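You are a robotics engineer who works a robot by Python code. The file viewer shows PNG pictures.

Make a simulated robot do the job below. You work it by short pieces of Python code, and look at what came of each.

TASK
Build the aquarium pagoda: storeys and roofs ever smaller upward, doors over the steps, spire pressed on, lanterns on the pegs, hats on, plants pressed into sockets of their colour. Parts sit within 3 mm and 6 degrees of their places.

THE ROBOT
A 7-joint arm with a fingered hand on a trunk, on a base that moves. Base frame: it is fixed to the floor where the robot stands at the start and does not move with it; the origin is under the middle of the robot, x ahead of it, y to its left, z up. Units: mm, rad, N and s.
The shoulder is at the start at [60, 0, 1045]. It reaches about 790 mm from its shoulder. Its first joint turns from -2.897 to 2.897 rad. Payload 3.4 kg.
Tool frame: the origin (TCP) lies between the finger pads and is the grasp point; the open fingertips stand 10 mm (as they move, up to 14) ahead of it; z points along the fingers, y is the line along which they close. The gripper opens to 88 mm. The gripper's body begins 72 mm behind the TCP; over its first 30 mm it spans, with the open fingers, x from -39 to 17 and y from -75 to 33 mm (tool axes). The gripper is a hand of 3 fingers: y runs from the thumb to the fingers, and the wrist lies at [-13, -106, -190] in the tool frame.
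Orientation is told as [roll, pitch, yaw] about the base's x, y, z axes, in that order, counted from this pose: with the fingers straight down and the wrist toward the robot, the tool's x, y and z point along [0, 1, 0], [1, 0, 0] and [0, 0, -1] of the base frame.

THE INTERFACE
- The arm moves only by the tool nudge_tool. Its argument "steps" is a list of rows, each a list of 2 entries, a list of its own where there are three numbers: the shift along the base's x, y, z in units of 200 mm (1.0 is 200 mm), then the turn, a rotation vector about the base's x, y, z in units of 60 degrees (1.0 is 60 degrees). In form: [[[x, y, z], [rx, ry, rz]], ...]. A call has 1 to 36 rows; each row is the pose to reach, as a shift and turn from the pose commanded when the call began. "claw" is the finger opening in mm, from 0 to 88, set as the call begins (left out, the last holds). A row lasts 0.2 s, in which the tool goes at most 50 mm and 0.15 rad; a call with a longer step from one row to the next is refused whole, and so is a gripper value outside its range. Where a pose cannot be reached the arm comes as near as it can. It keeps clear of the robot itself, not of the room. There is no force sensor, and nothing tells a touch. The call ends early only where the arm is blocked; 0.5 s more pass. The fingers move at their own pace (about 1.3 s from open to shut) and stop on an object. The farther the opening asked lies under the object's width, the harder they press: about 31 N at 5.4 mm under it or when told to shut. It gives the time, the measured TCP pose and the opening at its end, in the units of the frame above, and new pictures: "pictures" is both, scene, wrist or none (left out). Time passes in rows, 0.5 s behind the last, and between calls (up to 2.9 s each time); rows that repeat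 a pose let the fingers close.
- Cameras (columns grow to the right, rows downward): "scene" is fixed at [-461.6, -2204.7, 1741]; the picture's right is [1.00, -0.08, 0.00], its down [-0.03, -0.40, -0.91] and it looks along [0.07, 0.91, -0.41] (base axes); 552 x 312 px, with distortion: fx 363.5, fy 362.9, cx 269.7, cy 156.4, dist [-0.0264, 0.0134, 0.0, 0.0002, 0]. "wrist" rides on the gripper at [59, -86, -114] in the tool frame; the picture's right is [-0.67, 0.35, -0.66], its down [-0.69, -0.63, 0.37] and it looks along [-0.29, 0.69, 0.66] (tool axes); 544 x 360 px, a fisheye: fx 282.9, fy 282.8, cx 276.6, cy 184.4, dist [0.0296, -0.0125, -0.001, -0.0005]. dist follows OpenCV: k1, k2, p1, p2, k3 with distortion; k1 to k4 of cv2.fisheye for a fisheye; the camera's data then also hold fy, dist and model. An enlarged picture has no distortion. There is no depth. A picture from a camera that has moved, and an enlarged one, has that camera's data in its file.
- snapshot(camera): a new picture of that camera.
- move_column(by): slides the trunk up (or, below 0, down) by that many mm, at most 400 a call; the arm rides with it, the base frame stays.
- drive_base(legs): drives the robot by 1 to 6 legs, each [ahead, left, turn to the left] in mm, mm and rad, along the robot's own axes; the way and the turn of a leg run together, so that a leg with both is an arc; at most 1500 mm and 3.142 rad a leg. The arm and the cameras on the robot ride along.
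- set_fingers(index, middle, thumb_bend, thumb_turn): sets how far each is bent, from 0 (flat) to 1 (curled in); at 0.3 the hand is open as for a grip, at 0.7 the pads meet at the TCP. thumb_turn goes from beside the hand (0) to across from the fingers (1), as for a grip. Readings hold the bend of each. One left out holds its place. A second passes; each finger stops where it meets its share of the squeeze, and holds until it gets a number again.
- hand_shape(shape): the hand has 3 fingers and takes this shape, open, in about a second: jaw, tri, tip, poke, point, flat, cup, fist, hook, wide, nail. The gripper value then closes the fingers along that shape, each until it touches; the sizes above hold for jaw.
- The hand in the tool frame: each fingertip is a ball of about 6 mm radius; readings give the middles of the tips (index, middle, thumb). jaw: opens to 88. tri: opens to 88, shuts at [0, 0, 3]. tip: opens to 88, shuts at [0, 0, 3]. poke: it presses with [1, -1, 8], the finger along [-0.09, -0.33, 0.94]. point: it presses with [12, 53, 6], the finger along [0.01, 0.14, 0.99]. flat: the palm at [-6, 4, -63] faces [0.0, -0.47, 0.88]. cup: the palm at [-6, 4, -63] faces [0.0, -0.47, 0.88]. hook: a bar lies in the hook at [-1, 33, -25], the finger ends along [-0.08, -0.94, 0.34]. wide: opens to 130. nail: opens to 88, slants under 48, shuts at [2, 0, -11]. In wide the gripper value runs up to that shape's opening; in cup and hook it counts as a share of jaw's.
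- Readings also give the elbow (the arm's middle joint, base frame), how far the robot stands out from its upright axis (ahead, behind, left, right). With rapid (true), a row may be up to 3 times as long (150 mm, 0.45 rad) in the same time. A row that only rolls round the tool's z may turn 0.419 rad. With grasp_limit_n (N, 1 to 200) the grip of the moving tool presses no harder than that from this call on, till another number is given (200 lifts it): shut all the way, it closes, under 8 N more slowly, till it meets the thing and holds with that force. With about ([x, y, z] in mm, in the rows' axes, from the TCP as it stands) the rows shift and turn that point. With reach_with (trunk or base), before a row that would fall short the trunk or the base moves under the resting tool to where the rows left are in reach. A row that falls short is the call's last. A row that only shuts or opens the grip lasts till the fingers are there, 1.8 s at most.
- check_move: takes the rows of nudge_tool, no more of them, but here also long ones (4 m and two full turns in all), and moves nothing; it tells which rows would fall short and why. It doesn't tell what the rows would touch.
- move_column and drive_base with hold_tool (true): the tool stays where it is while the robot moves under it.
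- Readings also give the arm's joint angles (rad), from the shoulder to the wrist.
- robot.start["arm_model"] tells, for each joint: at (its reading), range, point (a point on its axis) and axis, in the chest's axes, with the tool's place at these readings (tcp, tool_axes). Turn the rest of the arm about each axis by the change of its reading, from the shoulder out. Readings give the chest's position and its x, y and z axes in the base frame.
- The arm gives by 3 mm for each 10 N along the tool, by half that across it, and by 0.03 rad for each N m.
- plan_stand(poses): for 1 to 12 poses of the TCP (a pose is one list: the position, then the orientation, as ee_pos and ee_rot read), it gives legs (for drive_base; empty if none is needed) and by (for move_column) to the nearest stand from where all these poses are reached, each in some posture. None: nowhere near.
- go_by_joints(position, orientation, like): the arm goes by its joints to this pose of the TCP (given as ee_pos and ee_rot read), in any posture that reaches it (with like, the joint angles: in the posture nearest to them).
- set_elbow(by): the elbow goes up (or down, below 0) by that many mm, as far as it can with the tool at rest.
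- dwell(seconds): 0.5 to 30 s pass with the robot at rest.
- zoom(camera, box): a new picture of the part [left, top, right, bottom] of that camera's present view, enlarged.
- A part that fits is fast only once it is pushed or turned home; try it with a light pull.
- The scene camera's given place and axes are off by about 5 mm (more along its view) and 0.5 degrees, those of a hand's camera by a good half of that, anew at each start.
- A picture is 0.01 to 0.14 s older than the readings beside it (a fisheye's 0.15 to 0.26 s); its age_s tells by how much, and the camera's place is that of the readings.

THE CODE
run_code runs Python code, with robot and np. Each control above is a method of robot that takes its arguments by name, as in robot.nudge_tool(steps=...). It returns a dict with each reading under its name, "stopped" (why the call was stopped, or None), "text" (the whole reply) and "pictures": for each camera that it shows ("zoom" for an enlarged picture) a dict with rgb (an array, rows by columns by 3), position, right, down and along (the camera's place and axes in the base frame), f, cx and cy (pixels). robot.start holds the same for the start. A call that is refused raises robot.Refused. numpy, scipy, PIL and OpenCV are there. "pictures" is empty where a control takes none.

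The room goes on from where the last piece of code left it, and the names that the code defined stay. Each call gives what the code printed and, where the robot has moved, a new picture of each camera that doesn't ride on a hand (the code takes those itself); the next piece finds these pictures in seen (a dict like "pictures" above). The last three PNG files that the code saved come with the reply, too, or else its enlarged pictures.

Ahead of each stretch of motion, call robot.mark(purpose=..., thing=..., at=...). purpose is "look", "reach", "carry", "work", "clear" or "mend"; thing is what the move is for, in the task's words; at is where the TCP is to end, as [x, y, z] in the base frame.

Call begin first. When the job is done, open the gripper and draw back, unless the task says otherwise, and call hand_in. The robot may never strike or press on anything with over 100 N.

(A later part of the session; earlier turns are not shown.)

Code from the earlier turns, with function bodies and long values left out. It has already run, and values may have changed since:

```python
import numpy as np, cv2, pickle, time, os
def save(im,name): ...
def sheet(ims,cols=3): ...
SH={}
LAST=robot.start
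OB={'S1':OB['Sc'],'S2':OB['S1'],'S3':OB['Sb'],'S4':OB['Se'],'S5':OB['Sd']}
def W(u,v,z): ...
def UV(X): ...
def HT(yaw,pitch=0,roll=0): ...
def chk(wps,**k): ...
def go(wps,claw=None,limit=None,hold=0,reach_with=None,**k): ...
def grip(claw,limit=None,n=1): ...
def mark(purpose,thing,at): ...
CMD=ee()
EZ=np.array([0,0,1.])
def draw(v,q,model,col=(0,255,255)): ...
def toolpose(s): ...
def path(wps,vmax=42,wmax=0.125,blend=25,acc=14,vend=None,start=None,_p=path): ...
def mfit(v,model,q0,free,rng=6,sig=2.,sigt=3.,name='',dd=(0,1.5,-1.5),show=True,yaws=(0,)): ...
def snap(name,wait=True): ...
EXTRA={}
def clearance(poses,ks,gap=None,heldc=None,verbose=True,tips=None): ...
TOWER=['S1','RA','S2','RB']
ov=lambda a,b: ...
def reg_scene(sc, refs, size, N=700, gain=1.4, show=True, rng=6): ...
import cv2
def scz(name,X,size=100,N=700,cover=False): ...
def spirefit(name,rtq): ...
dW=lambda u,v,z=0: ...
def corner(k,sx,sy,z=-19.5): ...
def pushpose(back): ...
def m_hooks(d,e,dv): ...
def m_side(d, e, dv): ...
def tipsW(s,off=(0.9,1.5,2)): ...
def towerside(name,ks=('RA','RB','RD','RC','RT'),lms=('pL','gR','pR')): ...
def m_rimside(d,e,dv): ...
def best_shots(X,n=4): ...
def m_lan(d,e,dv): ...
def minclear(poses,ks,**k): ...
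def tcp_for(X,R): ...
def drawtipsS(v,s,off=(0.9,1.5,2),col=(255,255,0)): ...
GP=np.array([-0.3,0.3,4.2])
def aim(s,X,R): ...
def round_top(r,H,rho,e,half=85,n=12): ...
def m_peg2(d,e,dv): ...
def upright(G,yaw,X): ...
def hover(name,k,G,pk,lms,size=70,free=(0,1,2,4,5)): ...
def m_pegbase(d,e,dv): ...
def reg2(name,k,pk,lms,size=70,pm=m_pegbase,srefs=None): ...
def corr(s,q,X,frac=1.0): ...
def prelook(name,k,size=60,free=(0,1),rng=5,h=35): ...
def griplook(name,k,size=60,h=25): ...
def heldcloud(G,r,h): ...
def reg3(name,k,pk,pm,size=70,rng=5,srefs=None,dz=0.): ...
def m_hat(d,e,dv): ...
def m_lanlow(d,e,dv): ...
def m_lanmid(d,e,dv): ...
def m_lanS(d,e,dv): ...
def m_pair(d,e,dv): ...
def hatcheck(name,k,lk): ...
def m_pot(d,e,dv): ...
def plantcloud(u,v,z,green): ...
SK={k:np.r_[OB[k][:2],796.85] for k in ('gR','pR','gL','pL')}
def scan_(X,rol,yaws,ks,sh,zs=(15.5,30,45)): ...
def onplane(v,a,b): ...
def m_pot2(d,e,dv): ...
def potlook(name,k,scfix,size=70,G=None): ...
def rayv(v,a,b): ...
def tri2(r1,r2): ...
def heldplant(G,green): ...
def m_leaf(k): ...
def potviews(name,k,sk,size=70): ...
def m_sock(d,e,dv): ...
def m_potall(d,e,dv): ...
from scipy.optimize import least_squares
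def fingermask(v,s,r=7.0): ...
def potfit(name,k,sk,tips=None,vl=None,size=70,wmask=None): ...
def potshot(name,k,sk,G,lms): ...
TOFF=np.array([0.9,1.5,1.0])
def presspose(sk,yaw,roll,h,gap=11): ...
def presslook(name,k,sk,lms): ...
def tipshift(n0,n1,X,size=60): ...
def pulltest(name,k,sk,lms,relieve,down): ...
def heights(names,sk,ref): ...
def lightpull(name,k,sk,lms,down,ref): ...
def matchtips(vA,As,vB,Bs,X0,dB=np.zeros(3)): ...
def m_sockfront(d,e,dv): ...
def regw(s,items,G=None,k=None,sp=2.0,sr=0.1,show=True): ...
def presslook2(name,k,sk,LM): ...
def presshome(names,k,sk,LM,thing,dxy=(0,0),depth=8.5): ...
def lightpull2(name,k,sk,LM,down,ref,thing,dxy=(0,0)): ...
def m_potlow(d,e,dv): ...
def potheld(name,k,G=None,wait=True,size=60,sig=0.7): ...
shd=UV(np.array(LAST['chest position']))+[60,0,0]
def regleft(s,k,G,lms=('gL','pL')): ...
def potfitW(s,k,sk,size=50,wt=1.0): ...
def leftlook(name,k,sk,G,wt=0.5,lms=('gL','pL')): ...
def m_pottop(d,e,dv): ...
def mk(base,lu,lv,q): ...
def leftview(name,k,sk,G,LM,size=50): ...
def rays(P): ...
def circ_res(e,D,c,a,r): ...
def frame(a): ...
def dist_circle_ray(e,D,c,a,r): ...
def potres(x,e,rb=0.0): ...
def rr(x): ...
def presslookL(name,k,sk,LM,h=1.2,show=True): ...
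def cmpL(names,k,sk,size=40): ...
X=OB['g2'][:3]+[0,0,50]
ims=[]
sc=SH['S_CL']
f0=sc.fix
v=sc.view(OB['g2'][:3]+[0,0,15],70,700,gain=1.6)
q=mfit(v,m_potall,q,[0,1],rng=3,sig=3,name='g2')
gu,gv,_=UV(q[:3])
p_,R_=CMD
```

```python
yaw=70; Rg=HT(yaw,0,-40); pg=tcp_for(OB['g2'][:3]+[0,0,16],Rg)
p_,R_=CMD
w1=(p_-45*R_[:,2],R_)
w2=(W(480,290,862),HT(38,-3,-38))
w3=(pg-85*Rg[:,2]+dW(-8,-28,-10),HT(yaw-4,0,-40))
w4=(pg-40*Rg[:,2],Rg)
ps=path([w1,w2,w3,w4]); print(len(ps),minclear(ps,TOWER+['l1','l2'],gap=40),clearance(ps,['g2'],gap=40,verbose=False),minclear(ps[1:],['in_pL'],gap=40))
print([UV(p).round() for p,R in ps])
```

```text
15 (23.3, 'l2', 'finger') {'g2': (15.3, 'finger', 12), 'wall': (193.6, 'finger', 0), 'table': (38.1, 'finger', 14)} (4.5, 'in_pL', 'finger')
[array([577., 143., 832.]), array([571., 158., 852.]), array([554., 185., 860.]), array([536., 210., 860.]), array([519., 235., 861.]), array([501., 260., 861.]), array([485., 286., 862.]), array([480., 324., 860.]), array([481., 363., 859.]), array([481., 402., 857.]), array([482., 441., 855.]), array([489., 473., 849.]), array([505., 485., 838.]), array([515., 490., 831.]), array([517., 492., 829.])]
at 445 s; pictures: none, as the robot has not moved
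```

```python
from scipy.spatial.transform import Rotation as Rot_, Slerp
def dense(ps,n=4,start=None):
    out=[]; prev=start if start is not None else CMD
    for p in ps:
        sl=Slerp([0,1],Rot_.from_matrix([prev[1],p[1]]))
        for f in np.arange(1,n+1)/n: out.append((prev[0]*(1-f)+p[0]*f,sl(f).as_matrix()))
        prev=p
    return out
w1=(p_-55*R_[:,2],R_)
ps=path([w1,w2,w3,w4]); D=dense(ps)
print([round(minclear([d],['in_pL'],gap=40)[0],1) for d in D[:20]])
print([round(clearance([d],['g2'],gap=40,verbose=False)['g2'][0],1) for d in D[-26:]])
if min(minclear([d],['in_pL'],gap=40)[0] for d in D[:20])>2:
    mark('clear','purple plant',w1[0])
    grip(40,10)
    mark('reach','green plant',w4[0])
    go([w1,w2,w3,w4])
    s,q=prelook('EV','g2',size=70,h=45,rng=7)
```

```text
[4.7, 6.1, 7.4, 7.5, 5.8, 4.5, 4.2, 4.3, 7.1, 11.8, 18.4, 25.5, 32.6, 40.0, 47.6, 55.2, 62.9, 70.7, 74.2, 74.2]
[76.2, 68.4, 60.8, 53.4, 46.0, 39.8, 34.8, 30.6, 27.2, 24.8, 22.5, 20.8, 19.2, 19.8, 17.6, 16.3, 15.4, 15.3, 15.3, 15.4, 15.5, 16.1, 16.2, 16.4, 16.5, 16.7]
t 446.4 stop None uvz [578.8 134.9 820.9] rpy(T) [-30.9  -7.8   5.1] gap 38.5 q [-0.11  0.53  0.16  2.28  0.96 -0.76 -1.08] elb [ 321.  154. 1258.] chestz 1048.3
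   n 1 err(uvz) [-0.6 -1.4  0. ] rot [0.05 0.16 0.13]
   tips [[4.9, 26.1, 2.9], [-10.6, 25.9, 2.5], [-0.1, -26.0, 1.5]] bend [0.52, 0.52, 0.54, 1.0]
t 450.0 stop None uvz [518.6 490.3 827.8] rpy(T) [-40.    0.1  69.9] gap 39.0 q [-0.55  0.7   0.44  1.97  0.86 -0.64 -1.7 ] elb [ 319.  241. 1231.] chestz 1047.8
   n 15 err(uvz) [ 1.5 -1.2 -1.3] rot [-0.05  0.03 -0.08]
EV:g2 uvz [544.03 481.99 779.4 ] yawT 19.50 [0. 0.]  inl 27/40 med 0.47
scene reg med 0.66 n 26
tool-cmd [ 2.02 -3.85 -0.07]
at 450 s; pictures: scene, a.png
```

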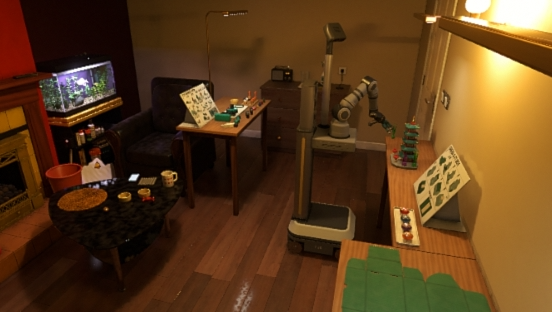

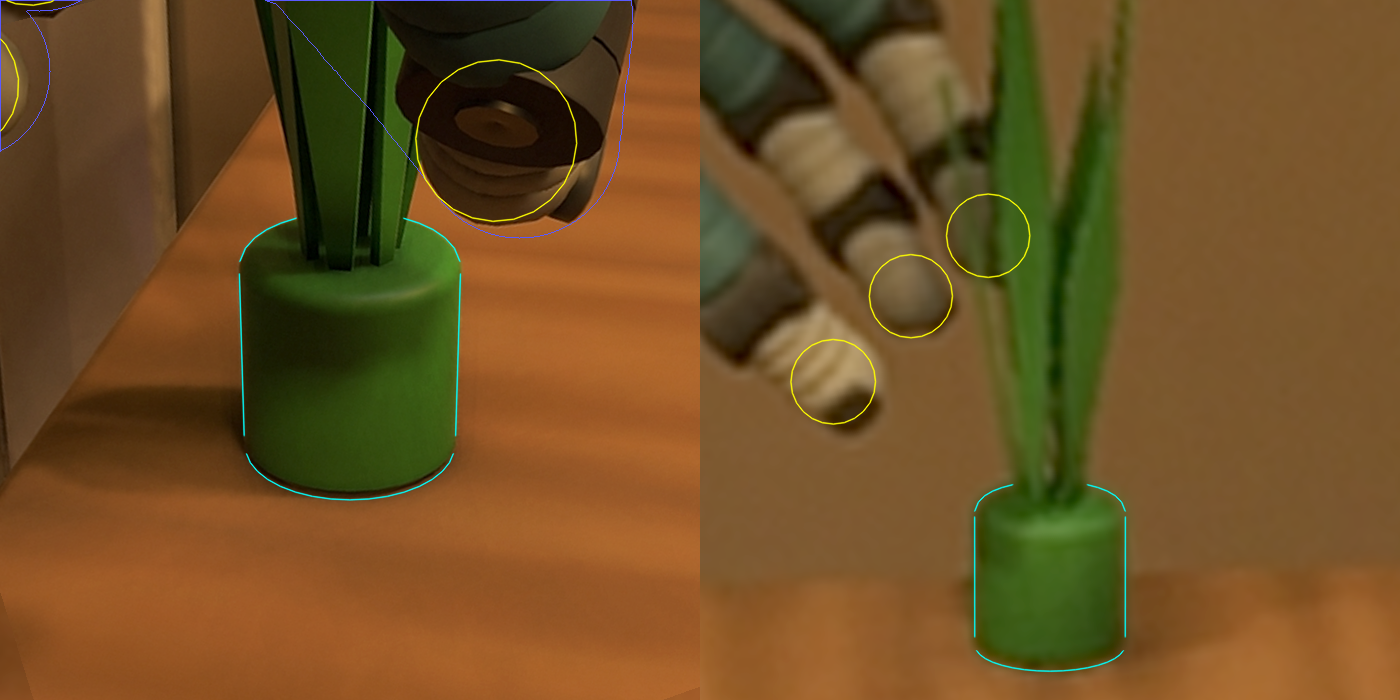

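```python
s=SH['EV']; s.add(q[:3]+[0,0,11],40)
v=s.view(q[:3]+[0,0,11],36,900,gain=2.4); v.mask=np.zeros((900,900),bool)
qa=mfit(v,m_potall,q.copy(),[0,1],rng=2,sig=3,name='z fixed')
qb=mfit(v,m_potall,q.copy(),[0,1,2],rng=2,sig=6,name='z free')
draw(v,qa,m_potall); save(sheet([v],1),'a.png')
print('cam',UV(s.pose()[0]-q[:3]).round(1))
print(UV(aim(s,qa[:3]+[0,0,16],Rg)).round(1),UV(pg).round(1))
```

```text
z fixed uvz [544.12 481.95 779.4 ] yawT 19.50 [0. 0.]  inl 24/44 med 0.64
z free uvz [544.02 481.93 779.46] yawT 19.50 [0. 0.]  inl 23/44 med 0.53
cam [-165.5  -33.3   99.6]
[539.2 486.5 798.5] [541.2 482.7 798.4]
at 450 s; pictures: a.png
```

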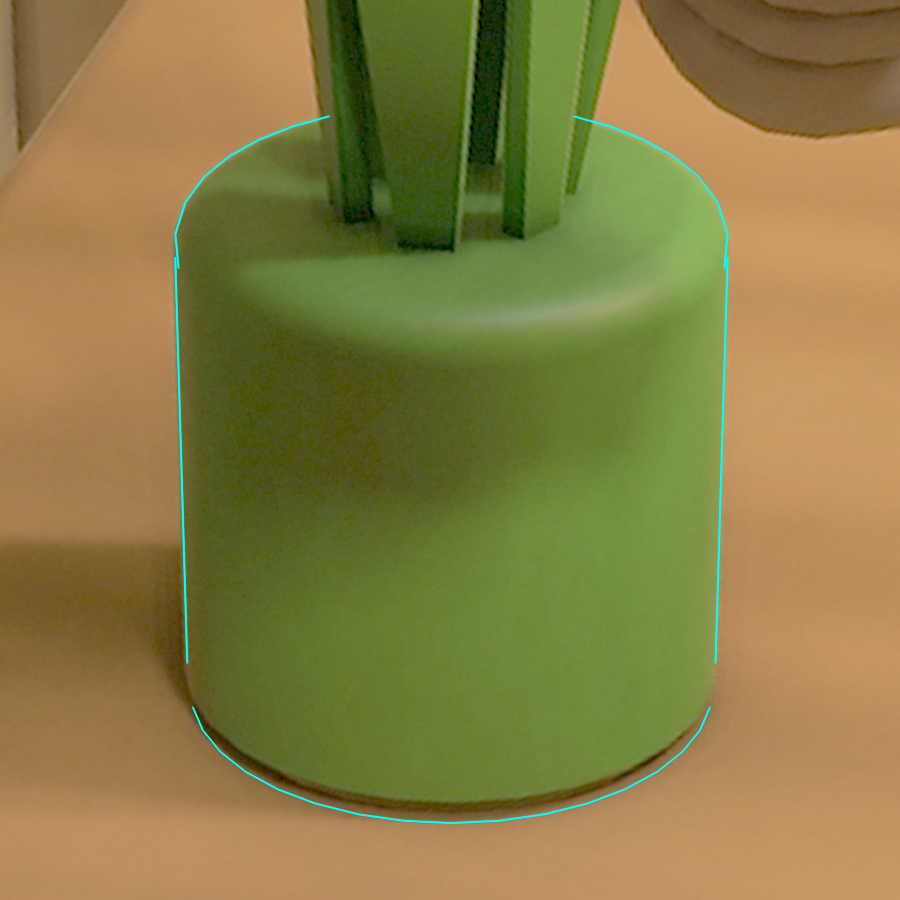

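```python
from scipy.ndimage import map_coordinates, gaussian_filter
def axis_of(l): 
    a=dW(np.tan(np.radians(l[0])),np.tan(np.radians(l[1])),1.); return a/np.linalg.norm(a)
def sil_pot(c,a,e,d,nside=14,ntop=26,nbot=26):
    """silhouette points, outward normals, part id (0 left/right side, 1 top, 2 bottom)"""
    r,H,rt,rb=d; f=e-c; f=f-(f@a)*a; L=np.linalg.norm(f); f/=L; g=np.cross(a,f); P=[];N=[];I=[]
    b=np.arccos(r/L)
    for sg in (1,-1):
        n=np.cos(b)*f+sg*np.sin(b)*g
        for h in np.linspace(rb+0.4,H-rt-0.4,nside): P.append(c+h*a+r*n); N.append(n); I.append(0)
    for (h,rho,phis,sg,i) in ((H-rt,rt,np.radians(np.linspace(95,265,ntop)),1,1),(rb,rb,np.radians(np.linspace(-78,78,nbot)),-1,2)):
        for ph in phis:
            u_=np.cos(ph)*f+np.sin(ph)*g; cc=c+h*a+(r-rho)*u_; t=np.cross(a,u_); n=np.cross(t,cc-e); n/=np.linalg.norm(n)
            if n@(u_+sg*a)<0: n=-n
            P.append(cc+rho*n); N.append(n); I.append(i)
    return np.array(P),np.array(N),np.array(I)
def sil_ring(c,e,d,top=(-180,180)):
    r,H=d; a=EZ; f=e-c; f=f-(f@a)*a; L=np.linalg.norm(f); f/=L; g=np.cross(a,f); P=[];N=[];I=[]
    b=np.arccos(r/L)
    for sg in (1,-1):
        n=np.cos(b)*f+sg*np.sin(b)*g
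        for h in np.linspace(1,H-1,8): P.append(c+h*a+r*n); N.append(n); I.append(0)
    for (h,phis,i) in ((H,np.radians(np.linspace(top[0],top[1],60,endpoint=False)+3),1),(0,np.radians(np.linspace(-75,75,26)),2)):
        for ph in phis:
            u_=np.cos(ph)*f+np.sin(ph)*g; cc=c+h*a+r*u_; t=np.cross(a,u_); n=np.cross(t,cc-e); n/=np.linalg.norm(n)
            if n@u_<0: n=-n
            P.append(cc); N.append(n); I.append(i if (i==2 or abs(ph)>b) else 3)
    return np.array(P),np.array(N),np.array(I)
def pj(v,P): return np.array([np.ravel(v.proj(p))[:2] for p in P])
def edges(v,P,N,win,mask=None,sm=1.2,ming=2.0):
    """strongest colour edge along each normal; returns the rays through them"""
    im=gaussian_filter(np.asarray(v.im,float),(sm,sm,0)); A=pj(v,P); B=pj(v,P+0.5*N); n=B-A; n/=np.linalg.norm(n,axis=1)[:,None]; t=np.c_[-n[:,1],n[:,0]]
    S=np.arange(-win-3,win+3.01,0.5); out=[];ok=[];px=[]
    for a_,n_,t_ in zip(A,n,t):
        pr=0
        for k in (-4,-2,0,2,4):
            xy=a_+S[:,None]*n_+k*t_; pr=pr+np.stack([map_coordinates(im[...,ch],[xy[:,1],xy[:,0]],order=1,mode='nearest') for ch in range(3)],1)/5
        g=np.linalg.norm(np.gradient(pr,0.5,axis=0),axis=1); g2=np.where(abs(S)<=win,g,0); j=int(g2.argmax()); lo,hi=max(j-5,0),j+6
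        w=np.maximum(g[lo:hi]-0.5*g[j],0); sj=(S[lo:hi]*w).sum()/max(w.sum(),1e-9); p=a_+sj*n_
        good=g[j]>ming and abs(S[j])<win and 3<p[0]<im.shape[1]-4 and 3<p[1]<im.shape[0]-4 and not (mask is not None and mask[int(np.clip(a_[1],0,im.shape[0]-1)),int(np.clip(a_[0],0,im.shape[1]-1))])
        d=v.ray(*p)[1]; out.append(d/np.linalg.norm(d)); ok.append(good); px.append(p)
    return np.array(out),np.array(ok),np.array(px)
def silres(P,N,D,e):
    Q=P-e; return (((Q*D).sum(1)[:,None]*D-Q)*N).sum(1)
s=SH['EV']; v=s.view(q[:3]+[0,0,11],36,900,gain=1.6); e=s.pose()[0]
x=np.r_[0,0,10.8,21.9,1.6,1.6]
for win in (14,7,5):
    P,N,I=sil_pot(qa[:3]+dW(x[0],x[1],0),EZ,e,x[2:]); D,ok,px=edges(v,P,N,win)
    ok&=~((I==1)&(px[:,0]>310)&(px[:,0]<600))
    f=lambda y: np.r_[silres(*sil_pot(qa[:3]+dW(y[0],y[1],0),EZ,e,y[2:])[:2],D,e)[ok]/0.04,(y[2]-10.8)/0.02]
    o=least_squares(f,x,loss='cauchy'); x=o.x; print(x.round(2),ok.sum(),np.median(abs(f(x)))*0.04)
P,N,I=sil_pot(qa[:3]+dW(x[0],x[1],0),EZ,e,x[2:]); print((silres(P,N,D,e)*ok).round(2))
im=np.array(v.im).copy()
for p,k_ in zip(px,ok): cv2.circle(im,(int(p[0]),int(p[1])),2,(255,0,255) if k_ else (0,0,0),-1)
save(im,'a.png')
```

```text
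[-0.41 -0.06 10.81 22.05  1.8   1.78] 70 0.020113950566825425
[-0.49 -0.08 10.8  22.08  1.77  1.88] 64 0.012338407076626028
[-0.49 -0.08 10.8  22.07  1.75  1.88] 64 0.01316809469313901
[-0.01 -0.   -0.02 -0.03 -0.03 -0.02  0.    0.01  0.01 -0.    0.    0.    0.    0.01  0.08  0.1   0.11  0.11 -0.02  0.01 -0.01 -0.01  0.   -0.    0.01  0.01
  0.01 -0.01 -0.    0.03  0.03  0.05  0.02 -0.01 -0.01  0.   -0.   -0.    0.   -0.    0.   -0.   -0.   -0.    0.    0.    0.04 -0.03 -0.01 -0.03  0.01 -0.03
 -0.01 -0.05  0.05 -0.01 -0.06 -0.17 -0.    0.18  0.1   0.03  0.02 -0.02 -0.02 -0.05  0.    0.    0.   -0.   -0.    0.01  0.01  0.01  0.01 -0.   -0.15 -0.08
  0.01  0.1 ]
at 450 s; pictures: a.png
```

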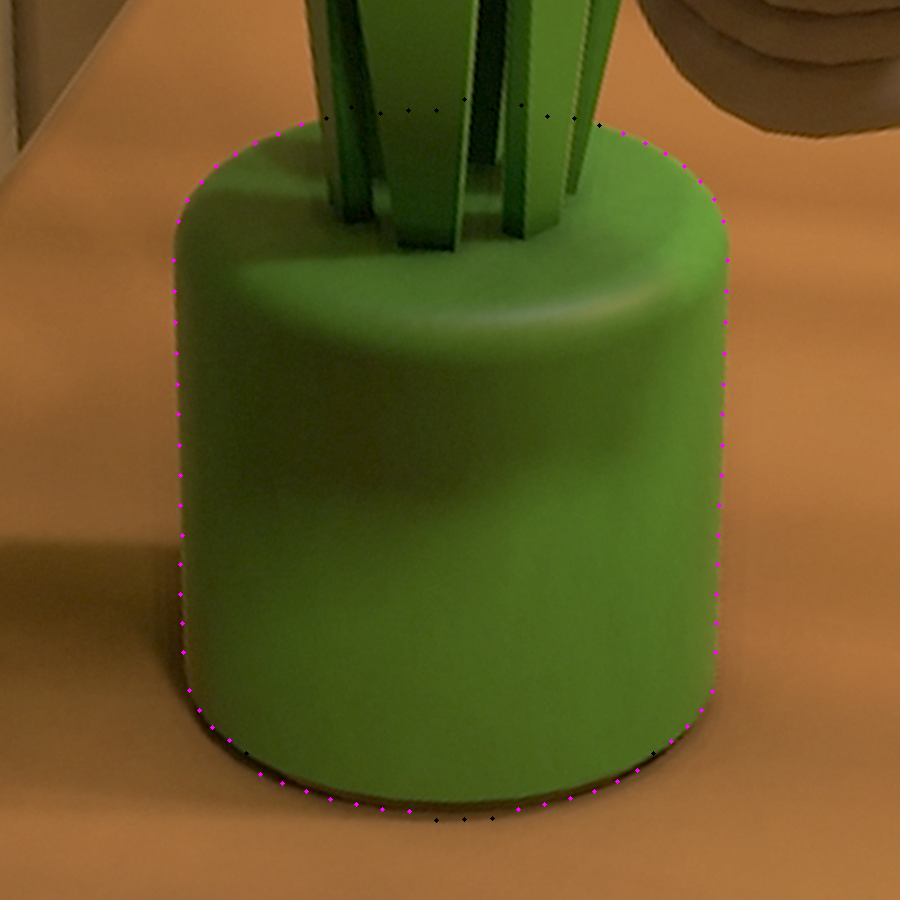

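```python
class VV:
    def __init__(s_,v,im): s_.im=im; s_.proj=v.proj; s_.ray=v.ray
def huev(v,kind='g'):
    im=np.asarray(v.im,float); R,G,B=im[...,0],im[...,1],im[...,2]
    h=(G-R)/(G+R+12)*250 if kind=='g' else ((R+B)/2-G)/(G+R+12)*250
    return VV(v,np.repeat(h[...,None],3,2)/1.7)
def edges2(v,P,N,I,win,mask=None,hue=(2,),kind='g',ming=1.2):
    D,ok,px=edges(v,P,N,win,mask,ming=ming); m=np.isin(I,hue)
    if m.any():
        im=np.asarray(v.im,float); g=VV(v,np.repeat((im[...,1]-0.92*im[...,0])[...,None],3,2)) if kind=='g' else huev(v,kind)
        D2,ok2,px2=edges(g,P[m],N[m],win,mask,ming=ming); D[m]=D2; ok[m]=ok2; px[m]=px2
    return D,ok,px
x=np.r_[0,0,10.8,21.9,1.8,2.0]
for win in (14,9,7):
    P,N,I=sil_pot(qa[:3]+dW(x[0],x[1],0),EZ,e,x[2:]); D,ok,px=edges2(v,P,N,I,win)
    ok&=~((I==1)&(px[:,0]>310)&(px[:,0]<600))
    f=lambda y: np.r_[silres(*sil_pot(qa[:3]+dW(y[0],y[1],0),EZ,e,y[2:])[:2],D,e)[ok]/0.04,(y[2]-10.8)/0.02]
    o=least_squares(f,x,loss='cauchy'); x=o.x; print(x.round(2),ok.sum(),np.median(abs(f(x)))*0.04)
P,N,I=sil_pot(qa[:3]+dW(x[0],x[1],0),EZ,e,x[2:]); print((silres(P,N,D,e)*ok).round(2))
im=np.array(v.im).copy()
for p,k_ in zip(px,ok): cv2.circle(im,(int(p[0]),int(p[1])),2,(255,0,255) if k_ else (0,0,0),-1)
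save(im,'a.png'); xg2=x.copy()
```

```text
[ 1.95  0.41 10.96 20.93  1.8  -0.05] 69 0.012933837971515727
[ 1.99  0.42 10.96 20.91  1.78 -0.11] 69 0.012639403096888052
[ 1.98  0.42 10.96 20.9   1.77 -0.1 ] 69 0.01598696200567442
[ 0.   -0.02 -0.02 -0.04 -0.02 -0.01  0.    0.01 -0.    0.    0.01  0.    0.    0.01  0.06  0.08  0.09  0.09 -0.07  0.01  0.   -0.    0.    0.    0.    0.01
  0.01 -0.01 -0.    0.03  0.03  0.05  0.03 -0.01 -0.01  0.   -0.   -0.    0.    0.    0.   -0.    0.   -0.    0.    0.    0.04 -0.03 -0.01 -0.03  0.01 -0.03
 -0.01 -0.05 -0.04 -0.01  0.02  0.    0.03  0.08 -0.02 -0.02 -0.03 -0.02 -0.03  0.02 -0.    0.02 -0.    0.   -0.02  0.01 -0.    0.08  0.04  0.03 -0.02  0.
 -0.03  0.01]
at 450 s; pictures: a.png
```

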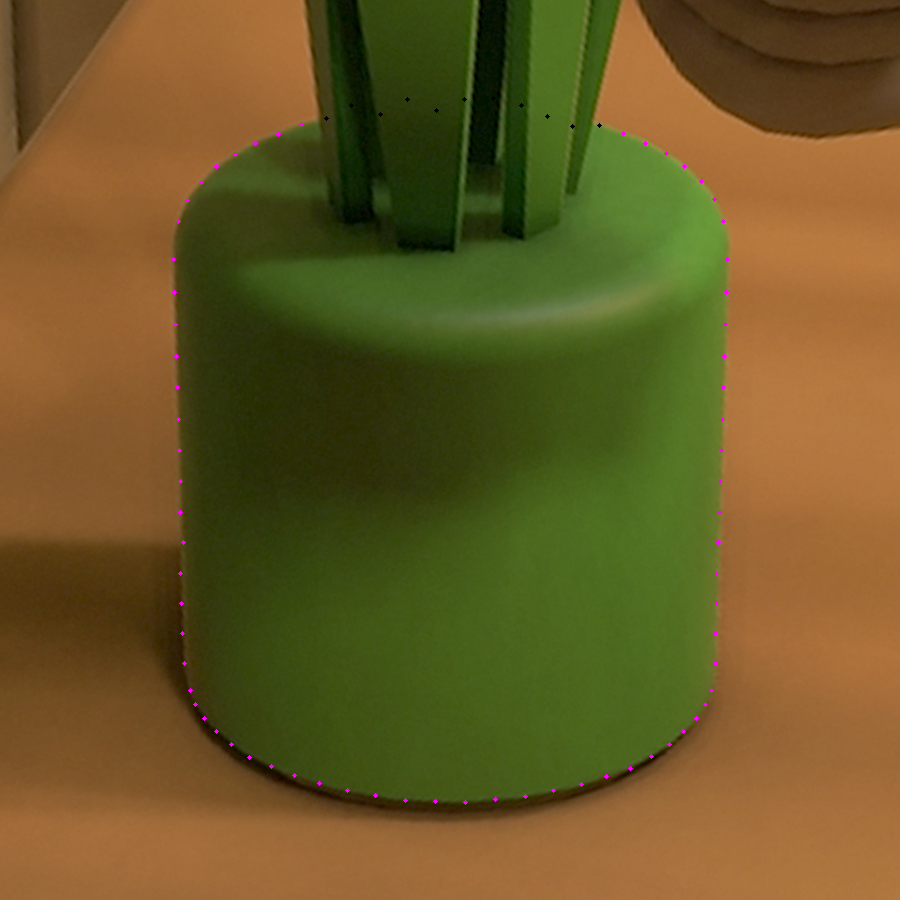

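```python
def tipmask(v,s,size,Nn,ref):
    m=np.zeros((Nn,Nn),np.uint8); T=tipsW(s,TOFF); tp,tR=toolpose(s); e=s.pose()[0]; th_=T[2]
    for c,r in ((th_,7.8),(th_+tR@[0,-7,-9],9.8),(th_+tR@[0,-13,-22],9.8),(th_+tR@[0,-17,-34],12)):
        a=np.ravel(v.proj(c))[:2]; rr_=r*Nn/size*np.linalg.norm(ref-e)/np.linalg.norm(c-e); cv2.circle(m,(int(a[0]),int(a[1])),int(rr_),1,-1)
    return m.astype(bool)
def inside_pot(P,e,c,a,r=11.2,H=22):
    D=P-e; L=np.linalg.norm(D,axis=1); D=D/L[:,None]; hit=np.zeros(len(P),bool)
    for t in np.arange(1.0,45,0.5):
        Q=P-D*t-c; h=Q@a; hit|=(h>-0.3)&(h<H+0.3)&(np.linalg.norm(Q-h[:,None]*a,axis=1)<r)
    return hit
for nm in ('ES','EQ','ETb'):
    s=SH[nm]; fx=s.fix; s.fix=None
    try: s.pose()
    except Exception: s.fix=(s.p0,s.R0)
    C=SK['pL']; e=s.pose()[0]; v=s.view(C+[0,0,12],44,1000,gain=2.0); mk_=tipmask(v,s,44,1000,C)
    x=np.r_[0,0,0,14.7,9,21.9,0,0]
    for win in (70,30,14,7,5):
        c=C+x[:3]; P,N,I=sil_ring(c,e,x[3:5]); D,ok,px=edges(v,P,N,win,mk_,ming=1.2); ok&=~inside_pot(P,e,c,EZ)
        P2,N2,I2=sil_pot(c+dW(x[6],x[7],0),EZ,e,[10.8,x[5],1.78,0.01]); D2,ok2,px2=edges(v,P2,N2,min(win,30),mk_,ming=1.2)
        ok2&=(I2!=2)&((P2[:,2]-c[2])>13)&~((I2==1)&(abs(px2[:,0]-pj(v,[c])[0,0])<150))
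        fr=win<20
        def f(y):
            c=C+y[:3]
            return np.r_[silres(*sil_ring(c,e,y[3:5])[:2],D,e)[ok]/0.04,silres(*sil_pot(c+dW(y[6],y[7],0),EZ,e,[10.8,y[5],1.78,0.01])[:2],D2,e)[ok2]/0.04,y[6:8]/0.1,(y[3:6]-[14.7,9,21.9])/(1 if fr else 0.001),y[:3]/(10 if fr else 0.3)]
        o=least_squares(f,x,loss='cauchy',f_scale=max(1,win/4)); x=o.x
    print(nm,UV(x[:3]).round(2),x[3:].round(2),ok.sum(),ok2.sum(),np.median(abs(f(x)))*0.04)
    if nm=='ES':
        im=np.array(v.im).copy()
        for p,k_ in zip(np.r_[px,px2],np.r_[ok,ok2]): cv2.circle(im,(int(p[0]),int(p[1])),2,(0,255,0) if k_ else (0,0,0),-1)
        save(im,'a.png'); print((silres(*sil_ring(C+x[:3],e,x[3:5])[:2],D,e)*ok).round(2))
    s.fix=fx
```

```text
ES [-3.47  1.18  2.26] [14.43  8.81 21.43 -0.06 -0.06] 82 16 0.013296586614407203
[-0.01 -0.02 -0.04 -0.01 -0.01 -0.02 -0.01 -0.01 -0.02  0.    0.01  0.   -0.01 -0.02 -0.02  0.02 -0.   -0.   -0.    0.   -0.    0.   -0.   -0.    0.   -0.
 -0.02  0.01 -0.02  0.02  0.    0.01  0.02  0.19  0.   -0.02  0.01 -0.02 -0.02 -0.01  0.07 -0.01 -0.02 -0.01 -0.01 -0.01 -0.01  0.   -0.01  0.01  0.    0.02
 -0.    0.03  0.    0.08 -0.02  0.02  0.04  0.02  0.01  0.01  0.02 -0.02  0.01 -0.02  0.01 -0.   -0.    0.    0.    0.    0.    0.    0.   -0.    0.21  0.
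  0.    0.03  0.02  0.04 -0.    0.   -0.03 -0.01 -0.02 -0.01 -0.02  0.    0.01 -0.    0.   -0.02  0.02 -0.02  0.02 -0.01  0.03 -0.01  0.02 -0.  ]
EQ [-2.5   0.46  0.76] [14.46  8.82 22.63  0.46  0.03] 81 15 0.013387859543822439
ETb [-1.4  1.1  1.1] [14.48  8.84 21.63 -0.03 -0.03] 68 15 0.012226801957089955
at 450 s; pictures: a.png
```

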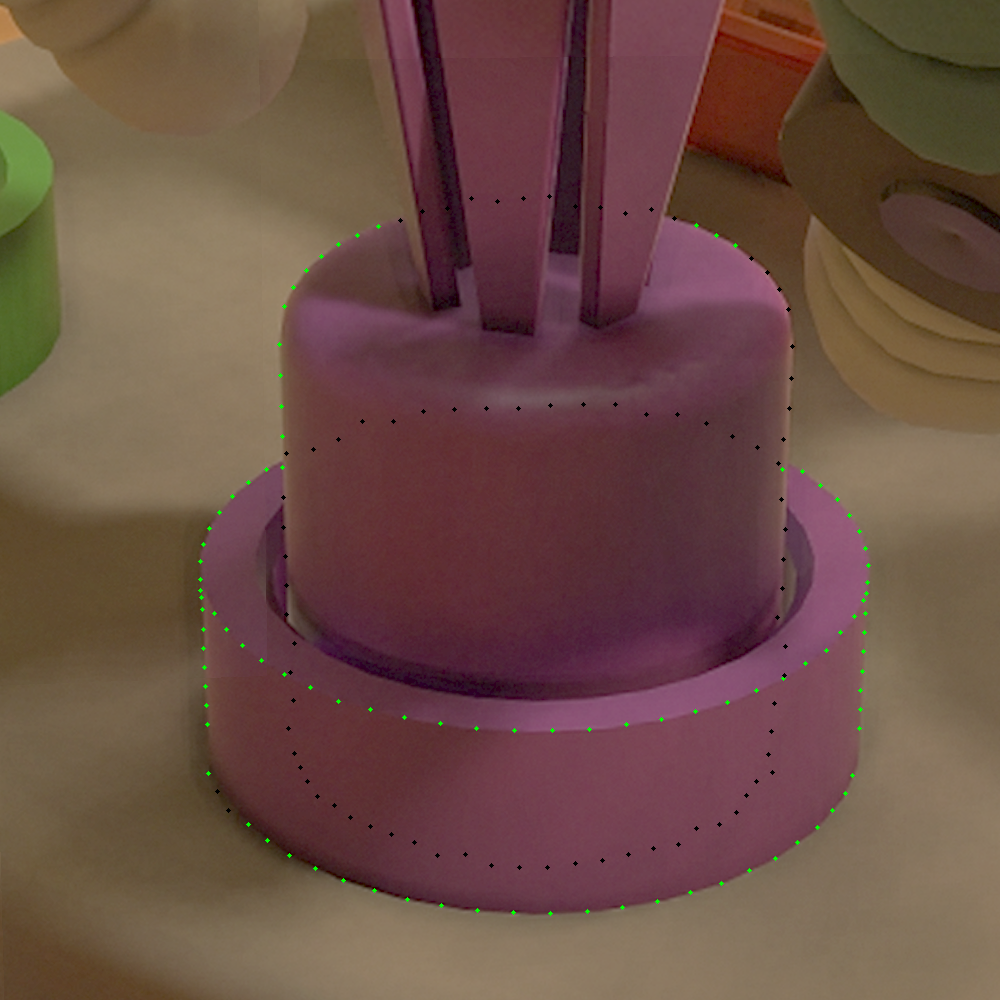

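```python
nm='ES'; s=SH[nm]; fx=s.fix; s.fix=(s.p0,s.R0)
C=SK['pL']; e=s.pose()[0]; v=s.view(C+[0,0,12],44,1000,gain=2.0)
x=np.r_[dW(-2,0.5,1),11,9,21.9,0,0]
for win in (40,14,7,5):
    c=C+x[:3]; P,N,I=sil_ring(c,e,[14.7,x[4]]); D,ok,px=edges(v,P,N,win,None,ming=1.2); ok&=~inside_pot(P,e,c,EZ,r=11.5)
    P2,N2,I2=sil_pot(c+dW(x[6],x[7],0),EZ,e,[x[3],x[5],1.8,0.01],nside=30); D2,ok2,px2=edges(v,P2,N2,min(win,30),None,ming=1.2)
    ok2&=(I2!=2)&((P2[:,2]-c[2])>14.5)&~((I2==1)&(abs(px2[:,0]-pj(v,[c])[0,0])<150))
    fr=win<20
    def f(y):
        c=C+y[:3]
        return np.r_[silres(*sil_ring(c,e,[14.7,y[4]])[:2],D,e)[ok]/0.04,silres(*sil_pot(c+dW(y[6],y[7],0),EZ,e,[y[3],y[5],1.8,0.01],nside=30)[:2],D2,e)[ok2]/0.04,y[6:8]/0.2,(y[3:6]-[11,9,21.9])/(1 if fr else 0.001),y[:3]/(10 if fr else 0.5)]
    o=least_squares(f,x,loss='cauchy',f_scale=max(1,win/4)); x=o.x
print(nm,UV(x[:3]).round(2),x[3:].round(3),ok.sum(),ok2.sum(),np.median(abs(f(x)))*0.04); s.fix=fx
# green pot on the table with that radius
RP=x[3]
s=SH['EV']; v=s.view(q[:3]+[0,0,11],36,900,gain=1.6); e=s.pose()[0]
y0=np.r_[2,0.4,0,20.9,1.8]
for win in (14,9,7):
    P,N,I=sil_pot(qa[:3]+dW(y0[0],y0[1],y0[2]),EZ,e,[RP,y0[3],y0[4],0.01]); D,ok,px=edges2(v,P,N,I,win)
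    ok&=~((I==1)&(px[:,0]>310)&(px[:,0]<600))
    f=lambda y: silres(*sil_pot(qa[:3]+dW(y[0],y[1],y[2]),EZ,e,[RP,y[3],y[4],0.01])[:2],D,e)[ok]/0.04
    o=least_squares(f,y0,loss='cauchy'); y0=o.x
print(y0.round(2),UV(qa[:3]+dW(*y0[:3])).round(2))
```

```text
ES [-1.28 -0.48  0.95] [10.95  8.96 21.85 -0.03 -0.03] 83 29 0.012809952989549886
[ 1.73  0.37  0.09 20.94  1.79] [545.85 482.31 779.49]
at 450 s; pictures: none, as the robot has not moved
```

```python
POT=[10.95,20.94,1.79,0.01]   # from the upper edge of the foot chamfer, which is 0.95 mm over the base
Xg=W(545.3,482.2,779.0)
pt=aim(SH['EV'],Xg+[0,0,16],Rg); print(UV(pt).round(1))
mark('reach','green plant',pt)
go([(pt-22*Rg[:,2],Rg),(pt,Rg)],vmax=70,claw=34.0)
def potfit2(s,c0,l0=(0,0),free_lean=True,size=44,Nn=1000,wins=(30,14,7,5),extra=None,kind='g',gain=1.6,hue=(2,),thumbr=1.0):
    e=s.pose()[0]; ctr=c0+[0,0,11]; v=s.view(ctr,size,Nn,gain=gain); mk_=tipmask2(v,s,size,Nn,ctr,thumbr); x=np.r_[0,0,0,l0]
    def geo(y): a=axis_of(y[3:]); return sil_pot(c0+y[:3]+0.95*a,a,e,POT,nside=22)
    for win in wins:
        P,N,I=geo(x); D,ok,px=edges2(v,P,N,I,win,mk_,hue=hue,kind=kind)
        a=axis_of(x[3:]); tc=pj(v,[c0+x[:3]+22*a])[0,0]; ok&=~((I==1)&(abs(px[:,0]-tc)<6.5*Nn/size))
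        if extra is not None: ok&=extra(P,I,px)
        f=lambda y: np.r_[silres(*geo(y)[:2],D,e)[ok]/0.04,(y[:3])/(6 if win<20 else 1.),(y[3:]-l0)/((6 if win<20 else 2) if free_lean else 0.01)]
        o=least_squares(f,x,loss='cauchy',f_scale=max(1,win/4)); x=o.x
    r=silres(*geo(x)[:2],D,e); inl=ok&(abs(r)<0.08); im=np.array(v.im).copy(); im[mk_]=(im[mk_]*0.75).astype(im.dtype)
    for p,k_,i_ in zip(px,ok,inl): cv2.circle(im,(int(p[0]),int(p[1])),3,(255,0,255) if i_ else ((255,0,0) if k_ else (0,0,0)),-1)
    cov=np.linalg.inv(o.jac.T@o.jac); print('pot',UV(c0+x[:3]).round(2),'lean',x[3:].round(1),'inl',inl.sum(),'/',ok.sum(),'L/R',inl[:22].sum(),inl[22:44].sum(),'sd',np.sqrt(np.diag(cov)).round(2))
    return c0+x[:3],x[3:],im
def tipmask2(v,s,size,Nn,ref,k=1.0):
    m=np.zeros((Nn,Nn),np.uint8); T=tipsW(s,TOFF); tp,tR=toolpose(s); e=s.pose()[0]; th_=T[2]
    for c,r in ((th_,6.8),(th_+tR@[0,-5,-7],8.2),(th_+tR@[0,-11,-19],8.2),(th_+tR@[0,-17,-34],10)):
        a=np.ravel(v.proj(c))[:2]; rr_=k*r*Nn/size*np.linalg.norm(ref-e)/np.linalg.norm(c-e); cv2.circle(m,(int(a[0]),int(a[1])),int(rr_),1,-1)
    return m.astype(bool)
s=snap('EW'); print(LAST['fingertips']); s.add(Xg+[0,0,11],60)
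c,l,im=potfit2(s,Xg,free_lean=False)
print('tips from pot base',[UV(t-c).round(1) for t in tipsW(s,TOFF)]); tp,tR=toolpose(s); print('pot+16 in tool',(tR.T@(c+[0,0,16]-tp)).round(1),'GP',GP)
qq=OB['g2'].copy(); qq[:3]=c
scz('EW',c+[0,0,25],80); sc=SH['S_EW']; reg_scene(sc,[(qq,m_potall)],50,show=False); v3=sc.view(c+[0,0,22],70,1000,gain=1.5); draw(v3,qq,m_potall); drawtipsS(v3,s,TOFF)
save(im,'a.png'); save(sheet([v3],1),'b.png')
```

```text
[540.4 486.8 798.1]
t 451.7 stop None uvz [540.5 485.4 798.9] rpy(T) [-40.    0.1  69.9] gap 34.1 q [-0.52  0.82  0.41  1.9   0.74 -0.64 -1.64] elb [ 339.  248. 1203.] chestz 1047.8
   n 4 err(uvz) [ 0.1 -1.4  0.8] rot [-0.05  0.03 -0.08]
[[5.0, 22.8, 2.9], [-8.8, 23.1, 2.5], [0.5, -23.4, 1.8]]
pot [539.98 481.28 780.92] lean [ 0. -0.] inl 20 / 35 L/R 0 10 sd [0.23 0.02 0.08 0.01 0.01]
tips from pot base [array([ 7.1, 27.7,  9.6]), array([16.9, 24.5, 18.7]), array([ -6.1, -16.6,  13.4])]
pot+16 in tool [-0.3 -4.2  0.8] GP [-0.3  0.3  4.2]
at 452 s; pictures: scene, a.png, b.png
```

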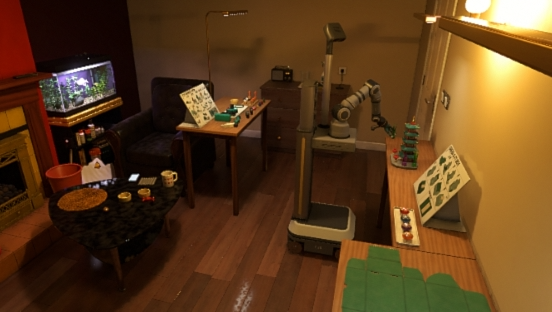

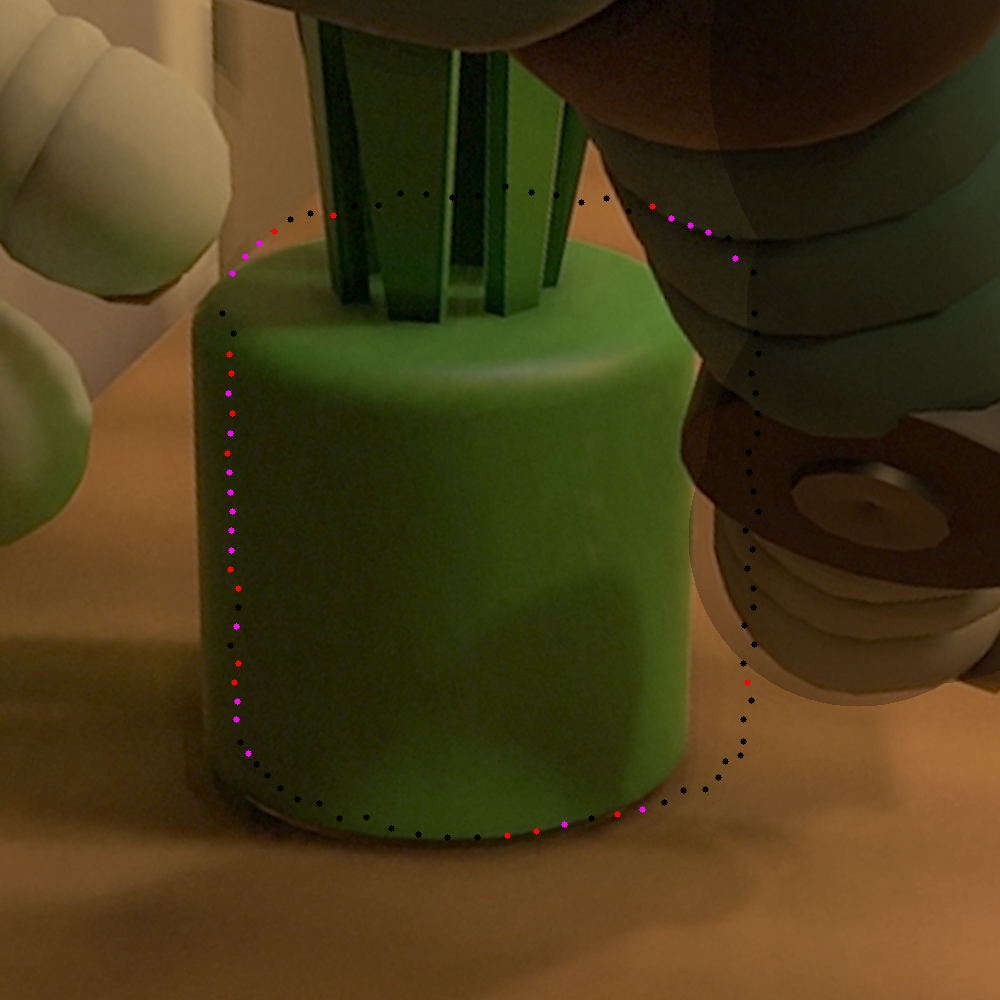

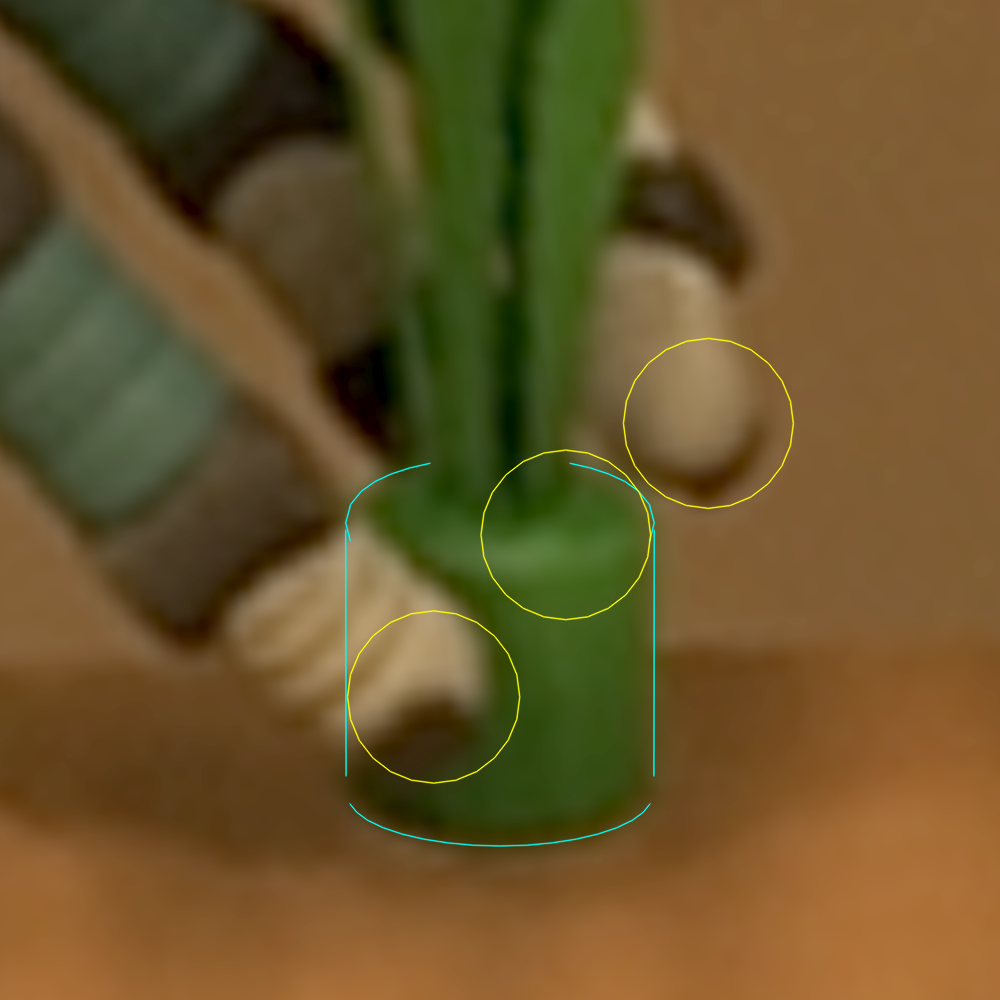

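```python
s=SH['EW']
def potcoarse(s,c0,l0=(0,0),size=44,Nn=1000):
    e=s.pose()[0]; ctr=c0+[0,0,11]; v=s.view(ctr,size,Nn,gain=1.6); im=np.asarray(v.im,float); g=gaussian_filter(np.clip((im[...,1]-im[...,0])/(im[...,1]+im[...,0]+12),-0.05,0.12),2)
    a=axis_of(l0); P,N,I=sil_pot(c0+0.95*a,a,e,POT); A=pj(v,P); n=pj(v,P+0.5*N)-A; n/=np.linalg.norm(n,axis=1)[:,None]; best=(-1e9,0,0)
    for dx in range(-110,111,3):
        for dy in range(-110,111,3):
            i_=A+[dx,dy]-7*n; o_=A+[dx,dy]+7*n
            sc_=(map_coordinates(g,[i_[:,1],i_[:,0]],order=0,mode='nearest')-map_coordinates(g,[o_[:,1],o_[:,0]],order=0,mode='nearest')).sum()
            if sc_>best[0]: best=(sc_,dx,dy)
    d=v.ray(Nn/2+best[1],Nn/2+best[2])[1]; d=d/np.linalg.norm(d); return c0+(e+d*np.linalg.norm(ctr-e)-ctr)
c0=potcoarse(s,Xg); print(UV(c0))
c,l,im=potfit2(s,c0,free_lean=False,wins=(16,9,6,5),thumbr=0.85)
c2,l2,_=potfit2(s,c,free_lean=True,wins=(9,6,5),thumbr=0.85)
print('tips from pot base',[UV(t-c).round(1) for t in tipsW(s,TOFF)]); tp,tR=toolpose(s); print('pot+16 in tool',(tR.T@(c+[0,0,16]-tp)).round(1),'GP',GP)
qq=OB['g2'].copy(); qq[:3]=c
sc=SH['S_EW']; reg_scene(sc,[(qq,m_potall)],50,show=False); v3=sc.view(c+[0,0,22],70,1000,gain=1.5); draw(v3,qq,m_potall); drawtipsS(v3,s,TOFF)
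save(im,'a.png'); save(sheet([v3],1),'b.png')
```

```text
[544.2  484.85 777.96]
pot [545.79 484.87 777.32] lean [ 0. -0.] inl 64 / 76 L/R 12 20 sd [0.08 0.01 0.04 0.01 0.01]
pot [545.77 484.9  777.34] lean [-0.1 -0.2] inl 67 / 77 L/R 14 20 sd [0.13 0.02 0.04 0.21 0.11]
tips from pot base [array([ 1.3, 24.2, 13.2]), array([11.1, 20.9, 22.3]), array([-11.9, -20.2,  17. ])]
pot+16 in tool [-1.3  1.1  6.3] GP [-0.3  0.3  4.2]
at 452 s; pictures: a.png, b.png
```

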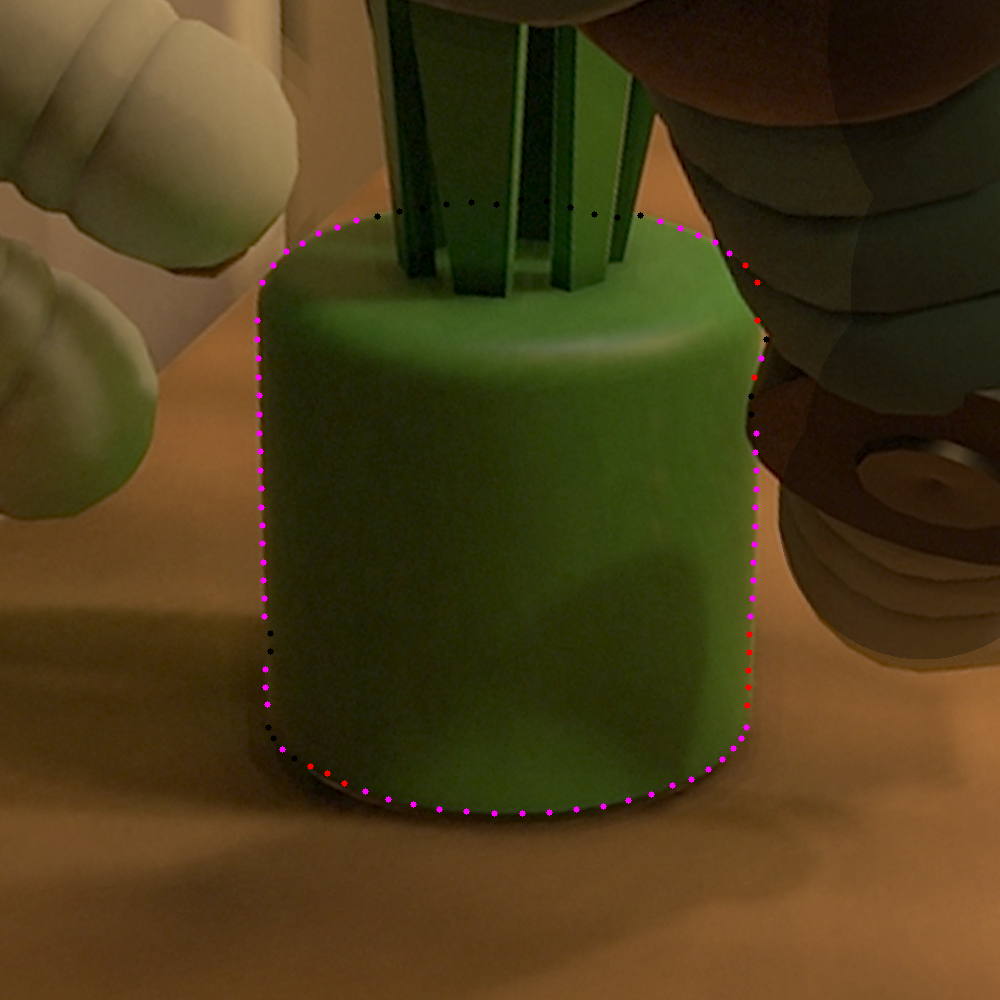

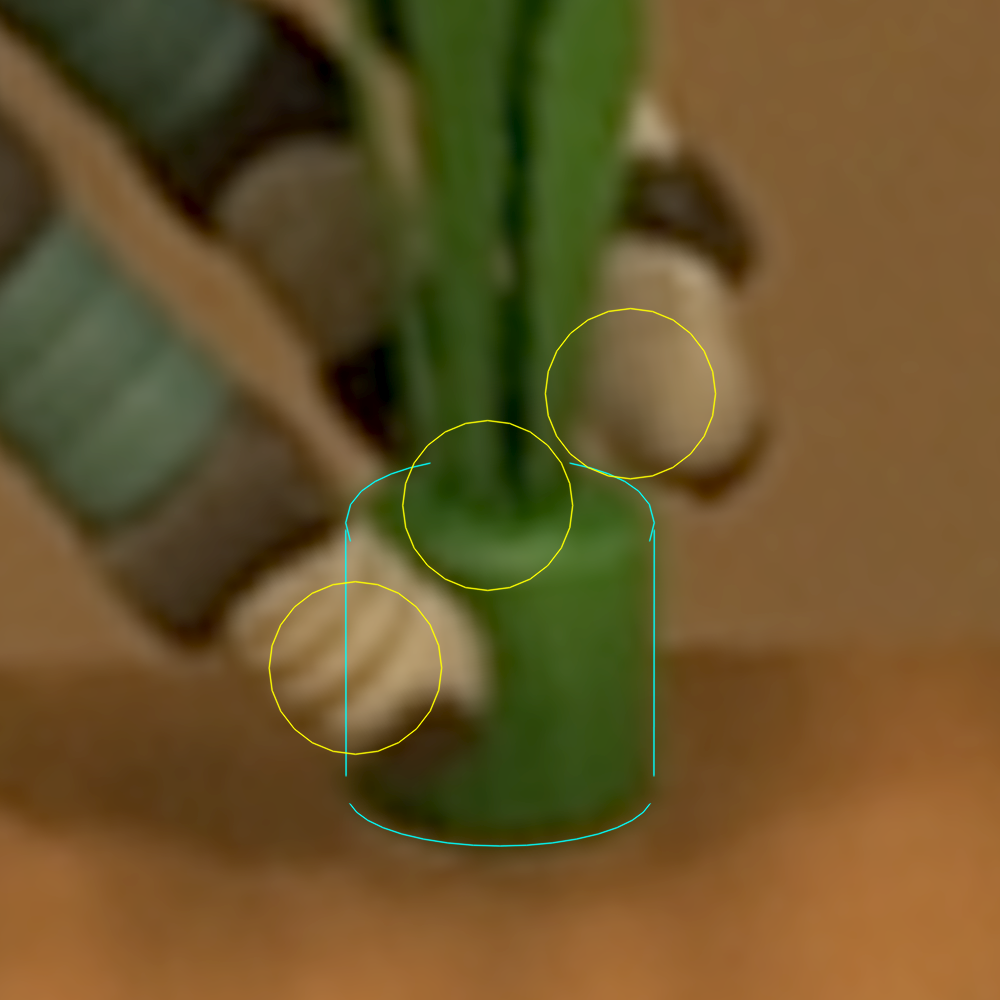

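```python
mark('reach','green plant',CMD[0])
grip(17,10)
s=snap('EX'); s.holding=True; print(LAST['finger_gap'],LAST['fingertips']); s.add(c+[0,0,11],60)
c0=potcoarse(s,c); cX,lX,im=potfit2(s,c0,wins=(16,9,6,5),thumbr=1.0); save(im,'a.png')
def G_of(s,c,l):
    tp,tR=toolpose(s); return tR.T@(c-tp),tR.T@axis_of(l)
def from_G(s,G):
    tp,tR=toolpose(s); a=UV(tR@G[1]); return tp+tR@G[0],np.degrees(np.arctan2(a[:2],a[2]))
GX=G_of(s,cX,lX); print(GX[0].round(2),GX[1].round(3),from_G(s,GX)[1], 'before',G_of(SH['EW'],c,l)[0].round(2))
scz('EX',cX+[0,0,60],150); sc=SH['S_EX']; sc.fix=SH['S_EW'].fix; v3=sc.view(cX+[0,0,60],140,700,gain=1.5); v3.line(np.array([cX,cX+axis_of(lX)*122]),(255,255,0))
v4=SH['S_EV'].view(cX+[0,0,60],140,700,gain=1.5)
save(sheet([v4,v3],2),'b.png')
```

```text
t 453.8 stop None uvz [540.4 485.3 799. ] rpy(T) [-40.    0.1  69.9] gap 18.6 q [-0.52  0.82  0.41  1.9   0.74 -0.64 -1.64] elb [ 339.  248. 1203.] chestz 1047.8
   n 1 err(uvz) [-0.  -1.4  0.9] rot [-0.05  0.03 -0.08]
   tips [[4.9, 13.8, 3.5], [-10.2, 13.1, 3.3], [-0.1, -15.1, 2.5]] bend [0.64, 0.63, 0.6, 1.0]
17.4 [[4.9, 13.8, 3.5], [-9.6, 14.3, 2.9], [0.8, -15.6, 2.4]]
pot [546.37 484.2  778.01] lean [-1.7  1.7] inl 47 / 52 L/R 1 20 sd [0.15 0.03 0.06 0.25 0.11]
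[ 8.06  0.67 18.73] [-0.61  0.02 -0.79] [-1.73  1.74] before [ 8.99  1.18 18.56]
at 454 s; pictures: scene, a.png, b.png
```

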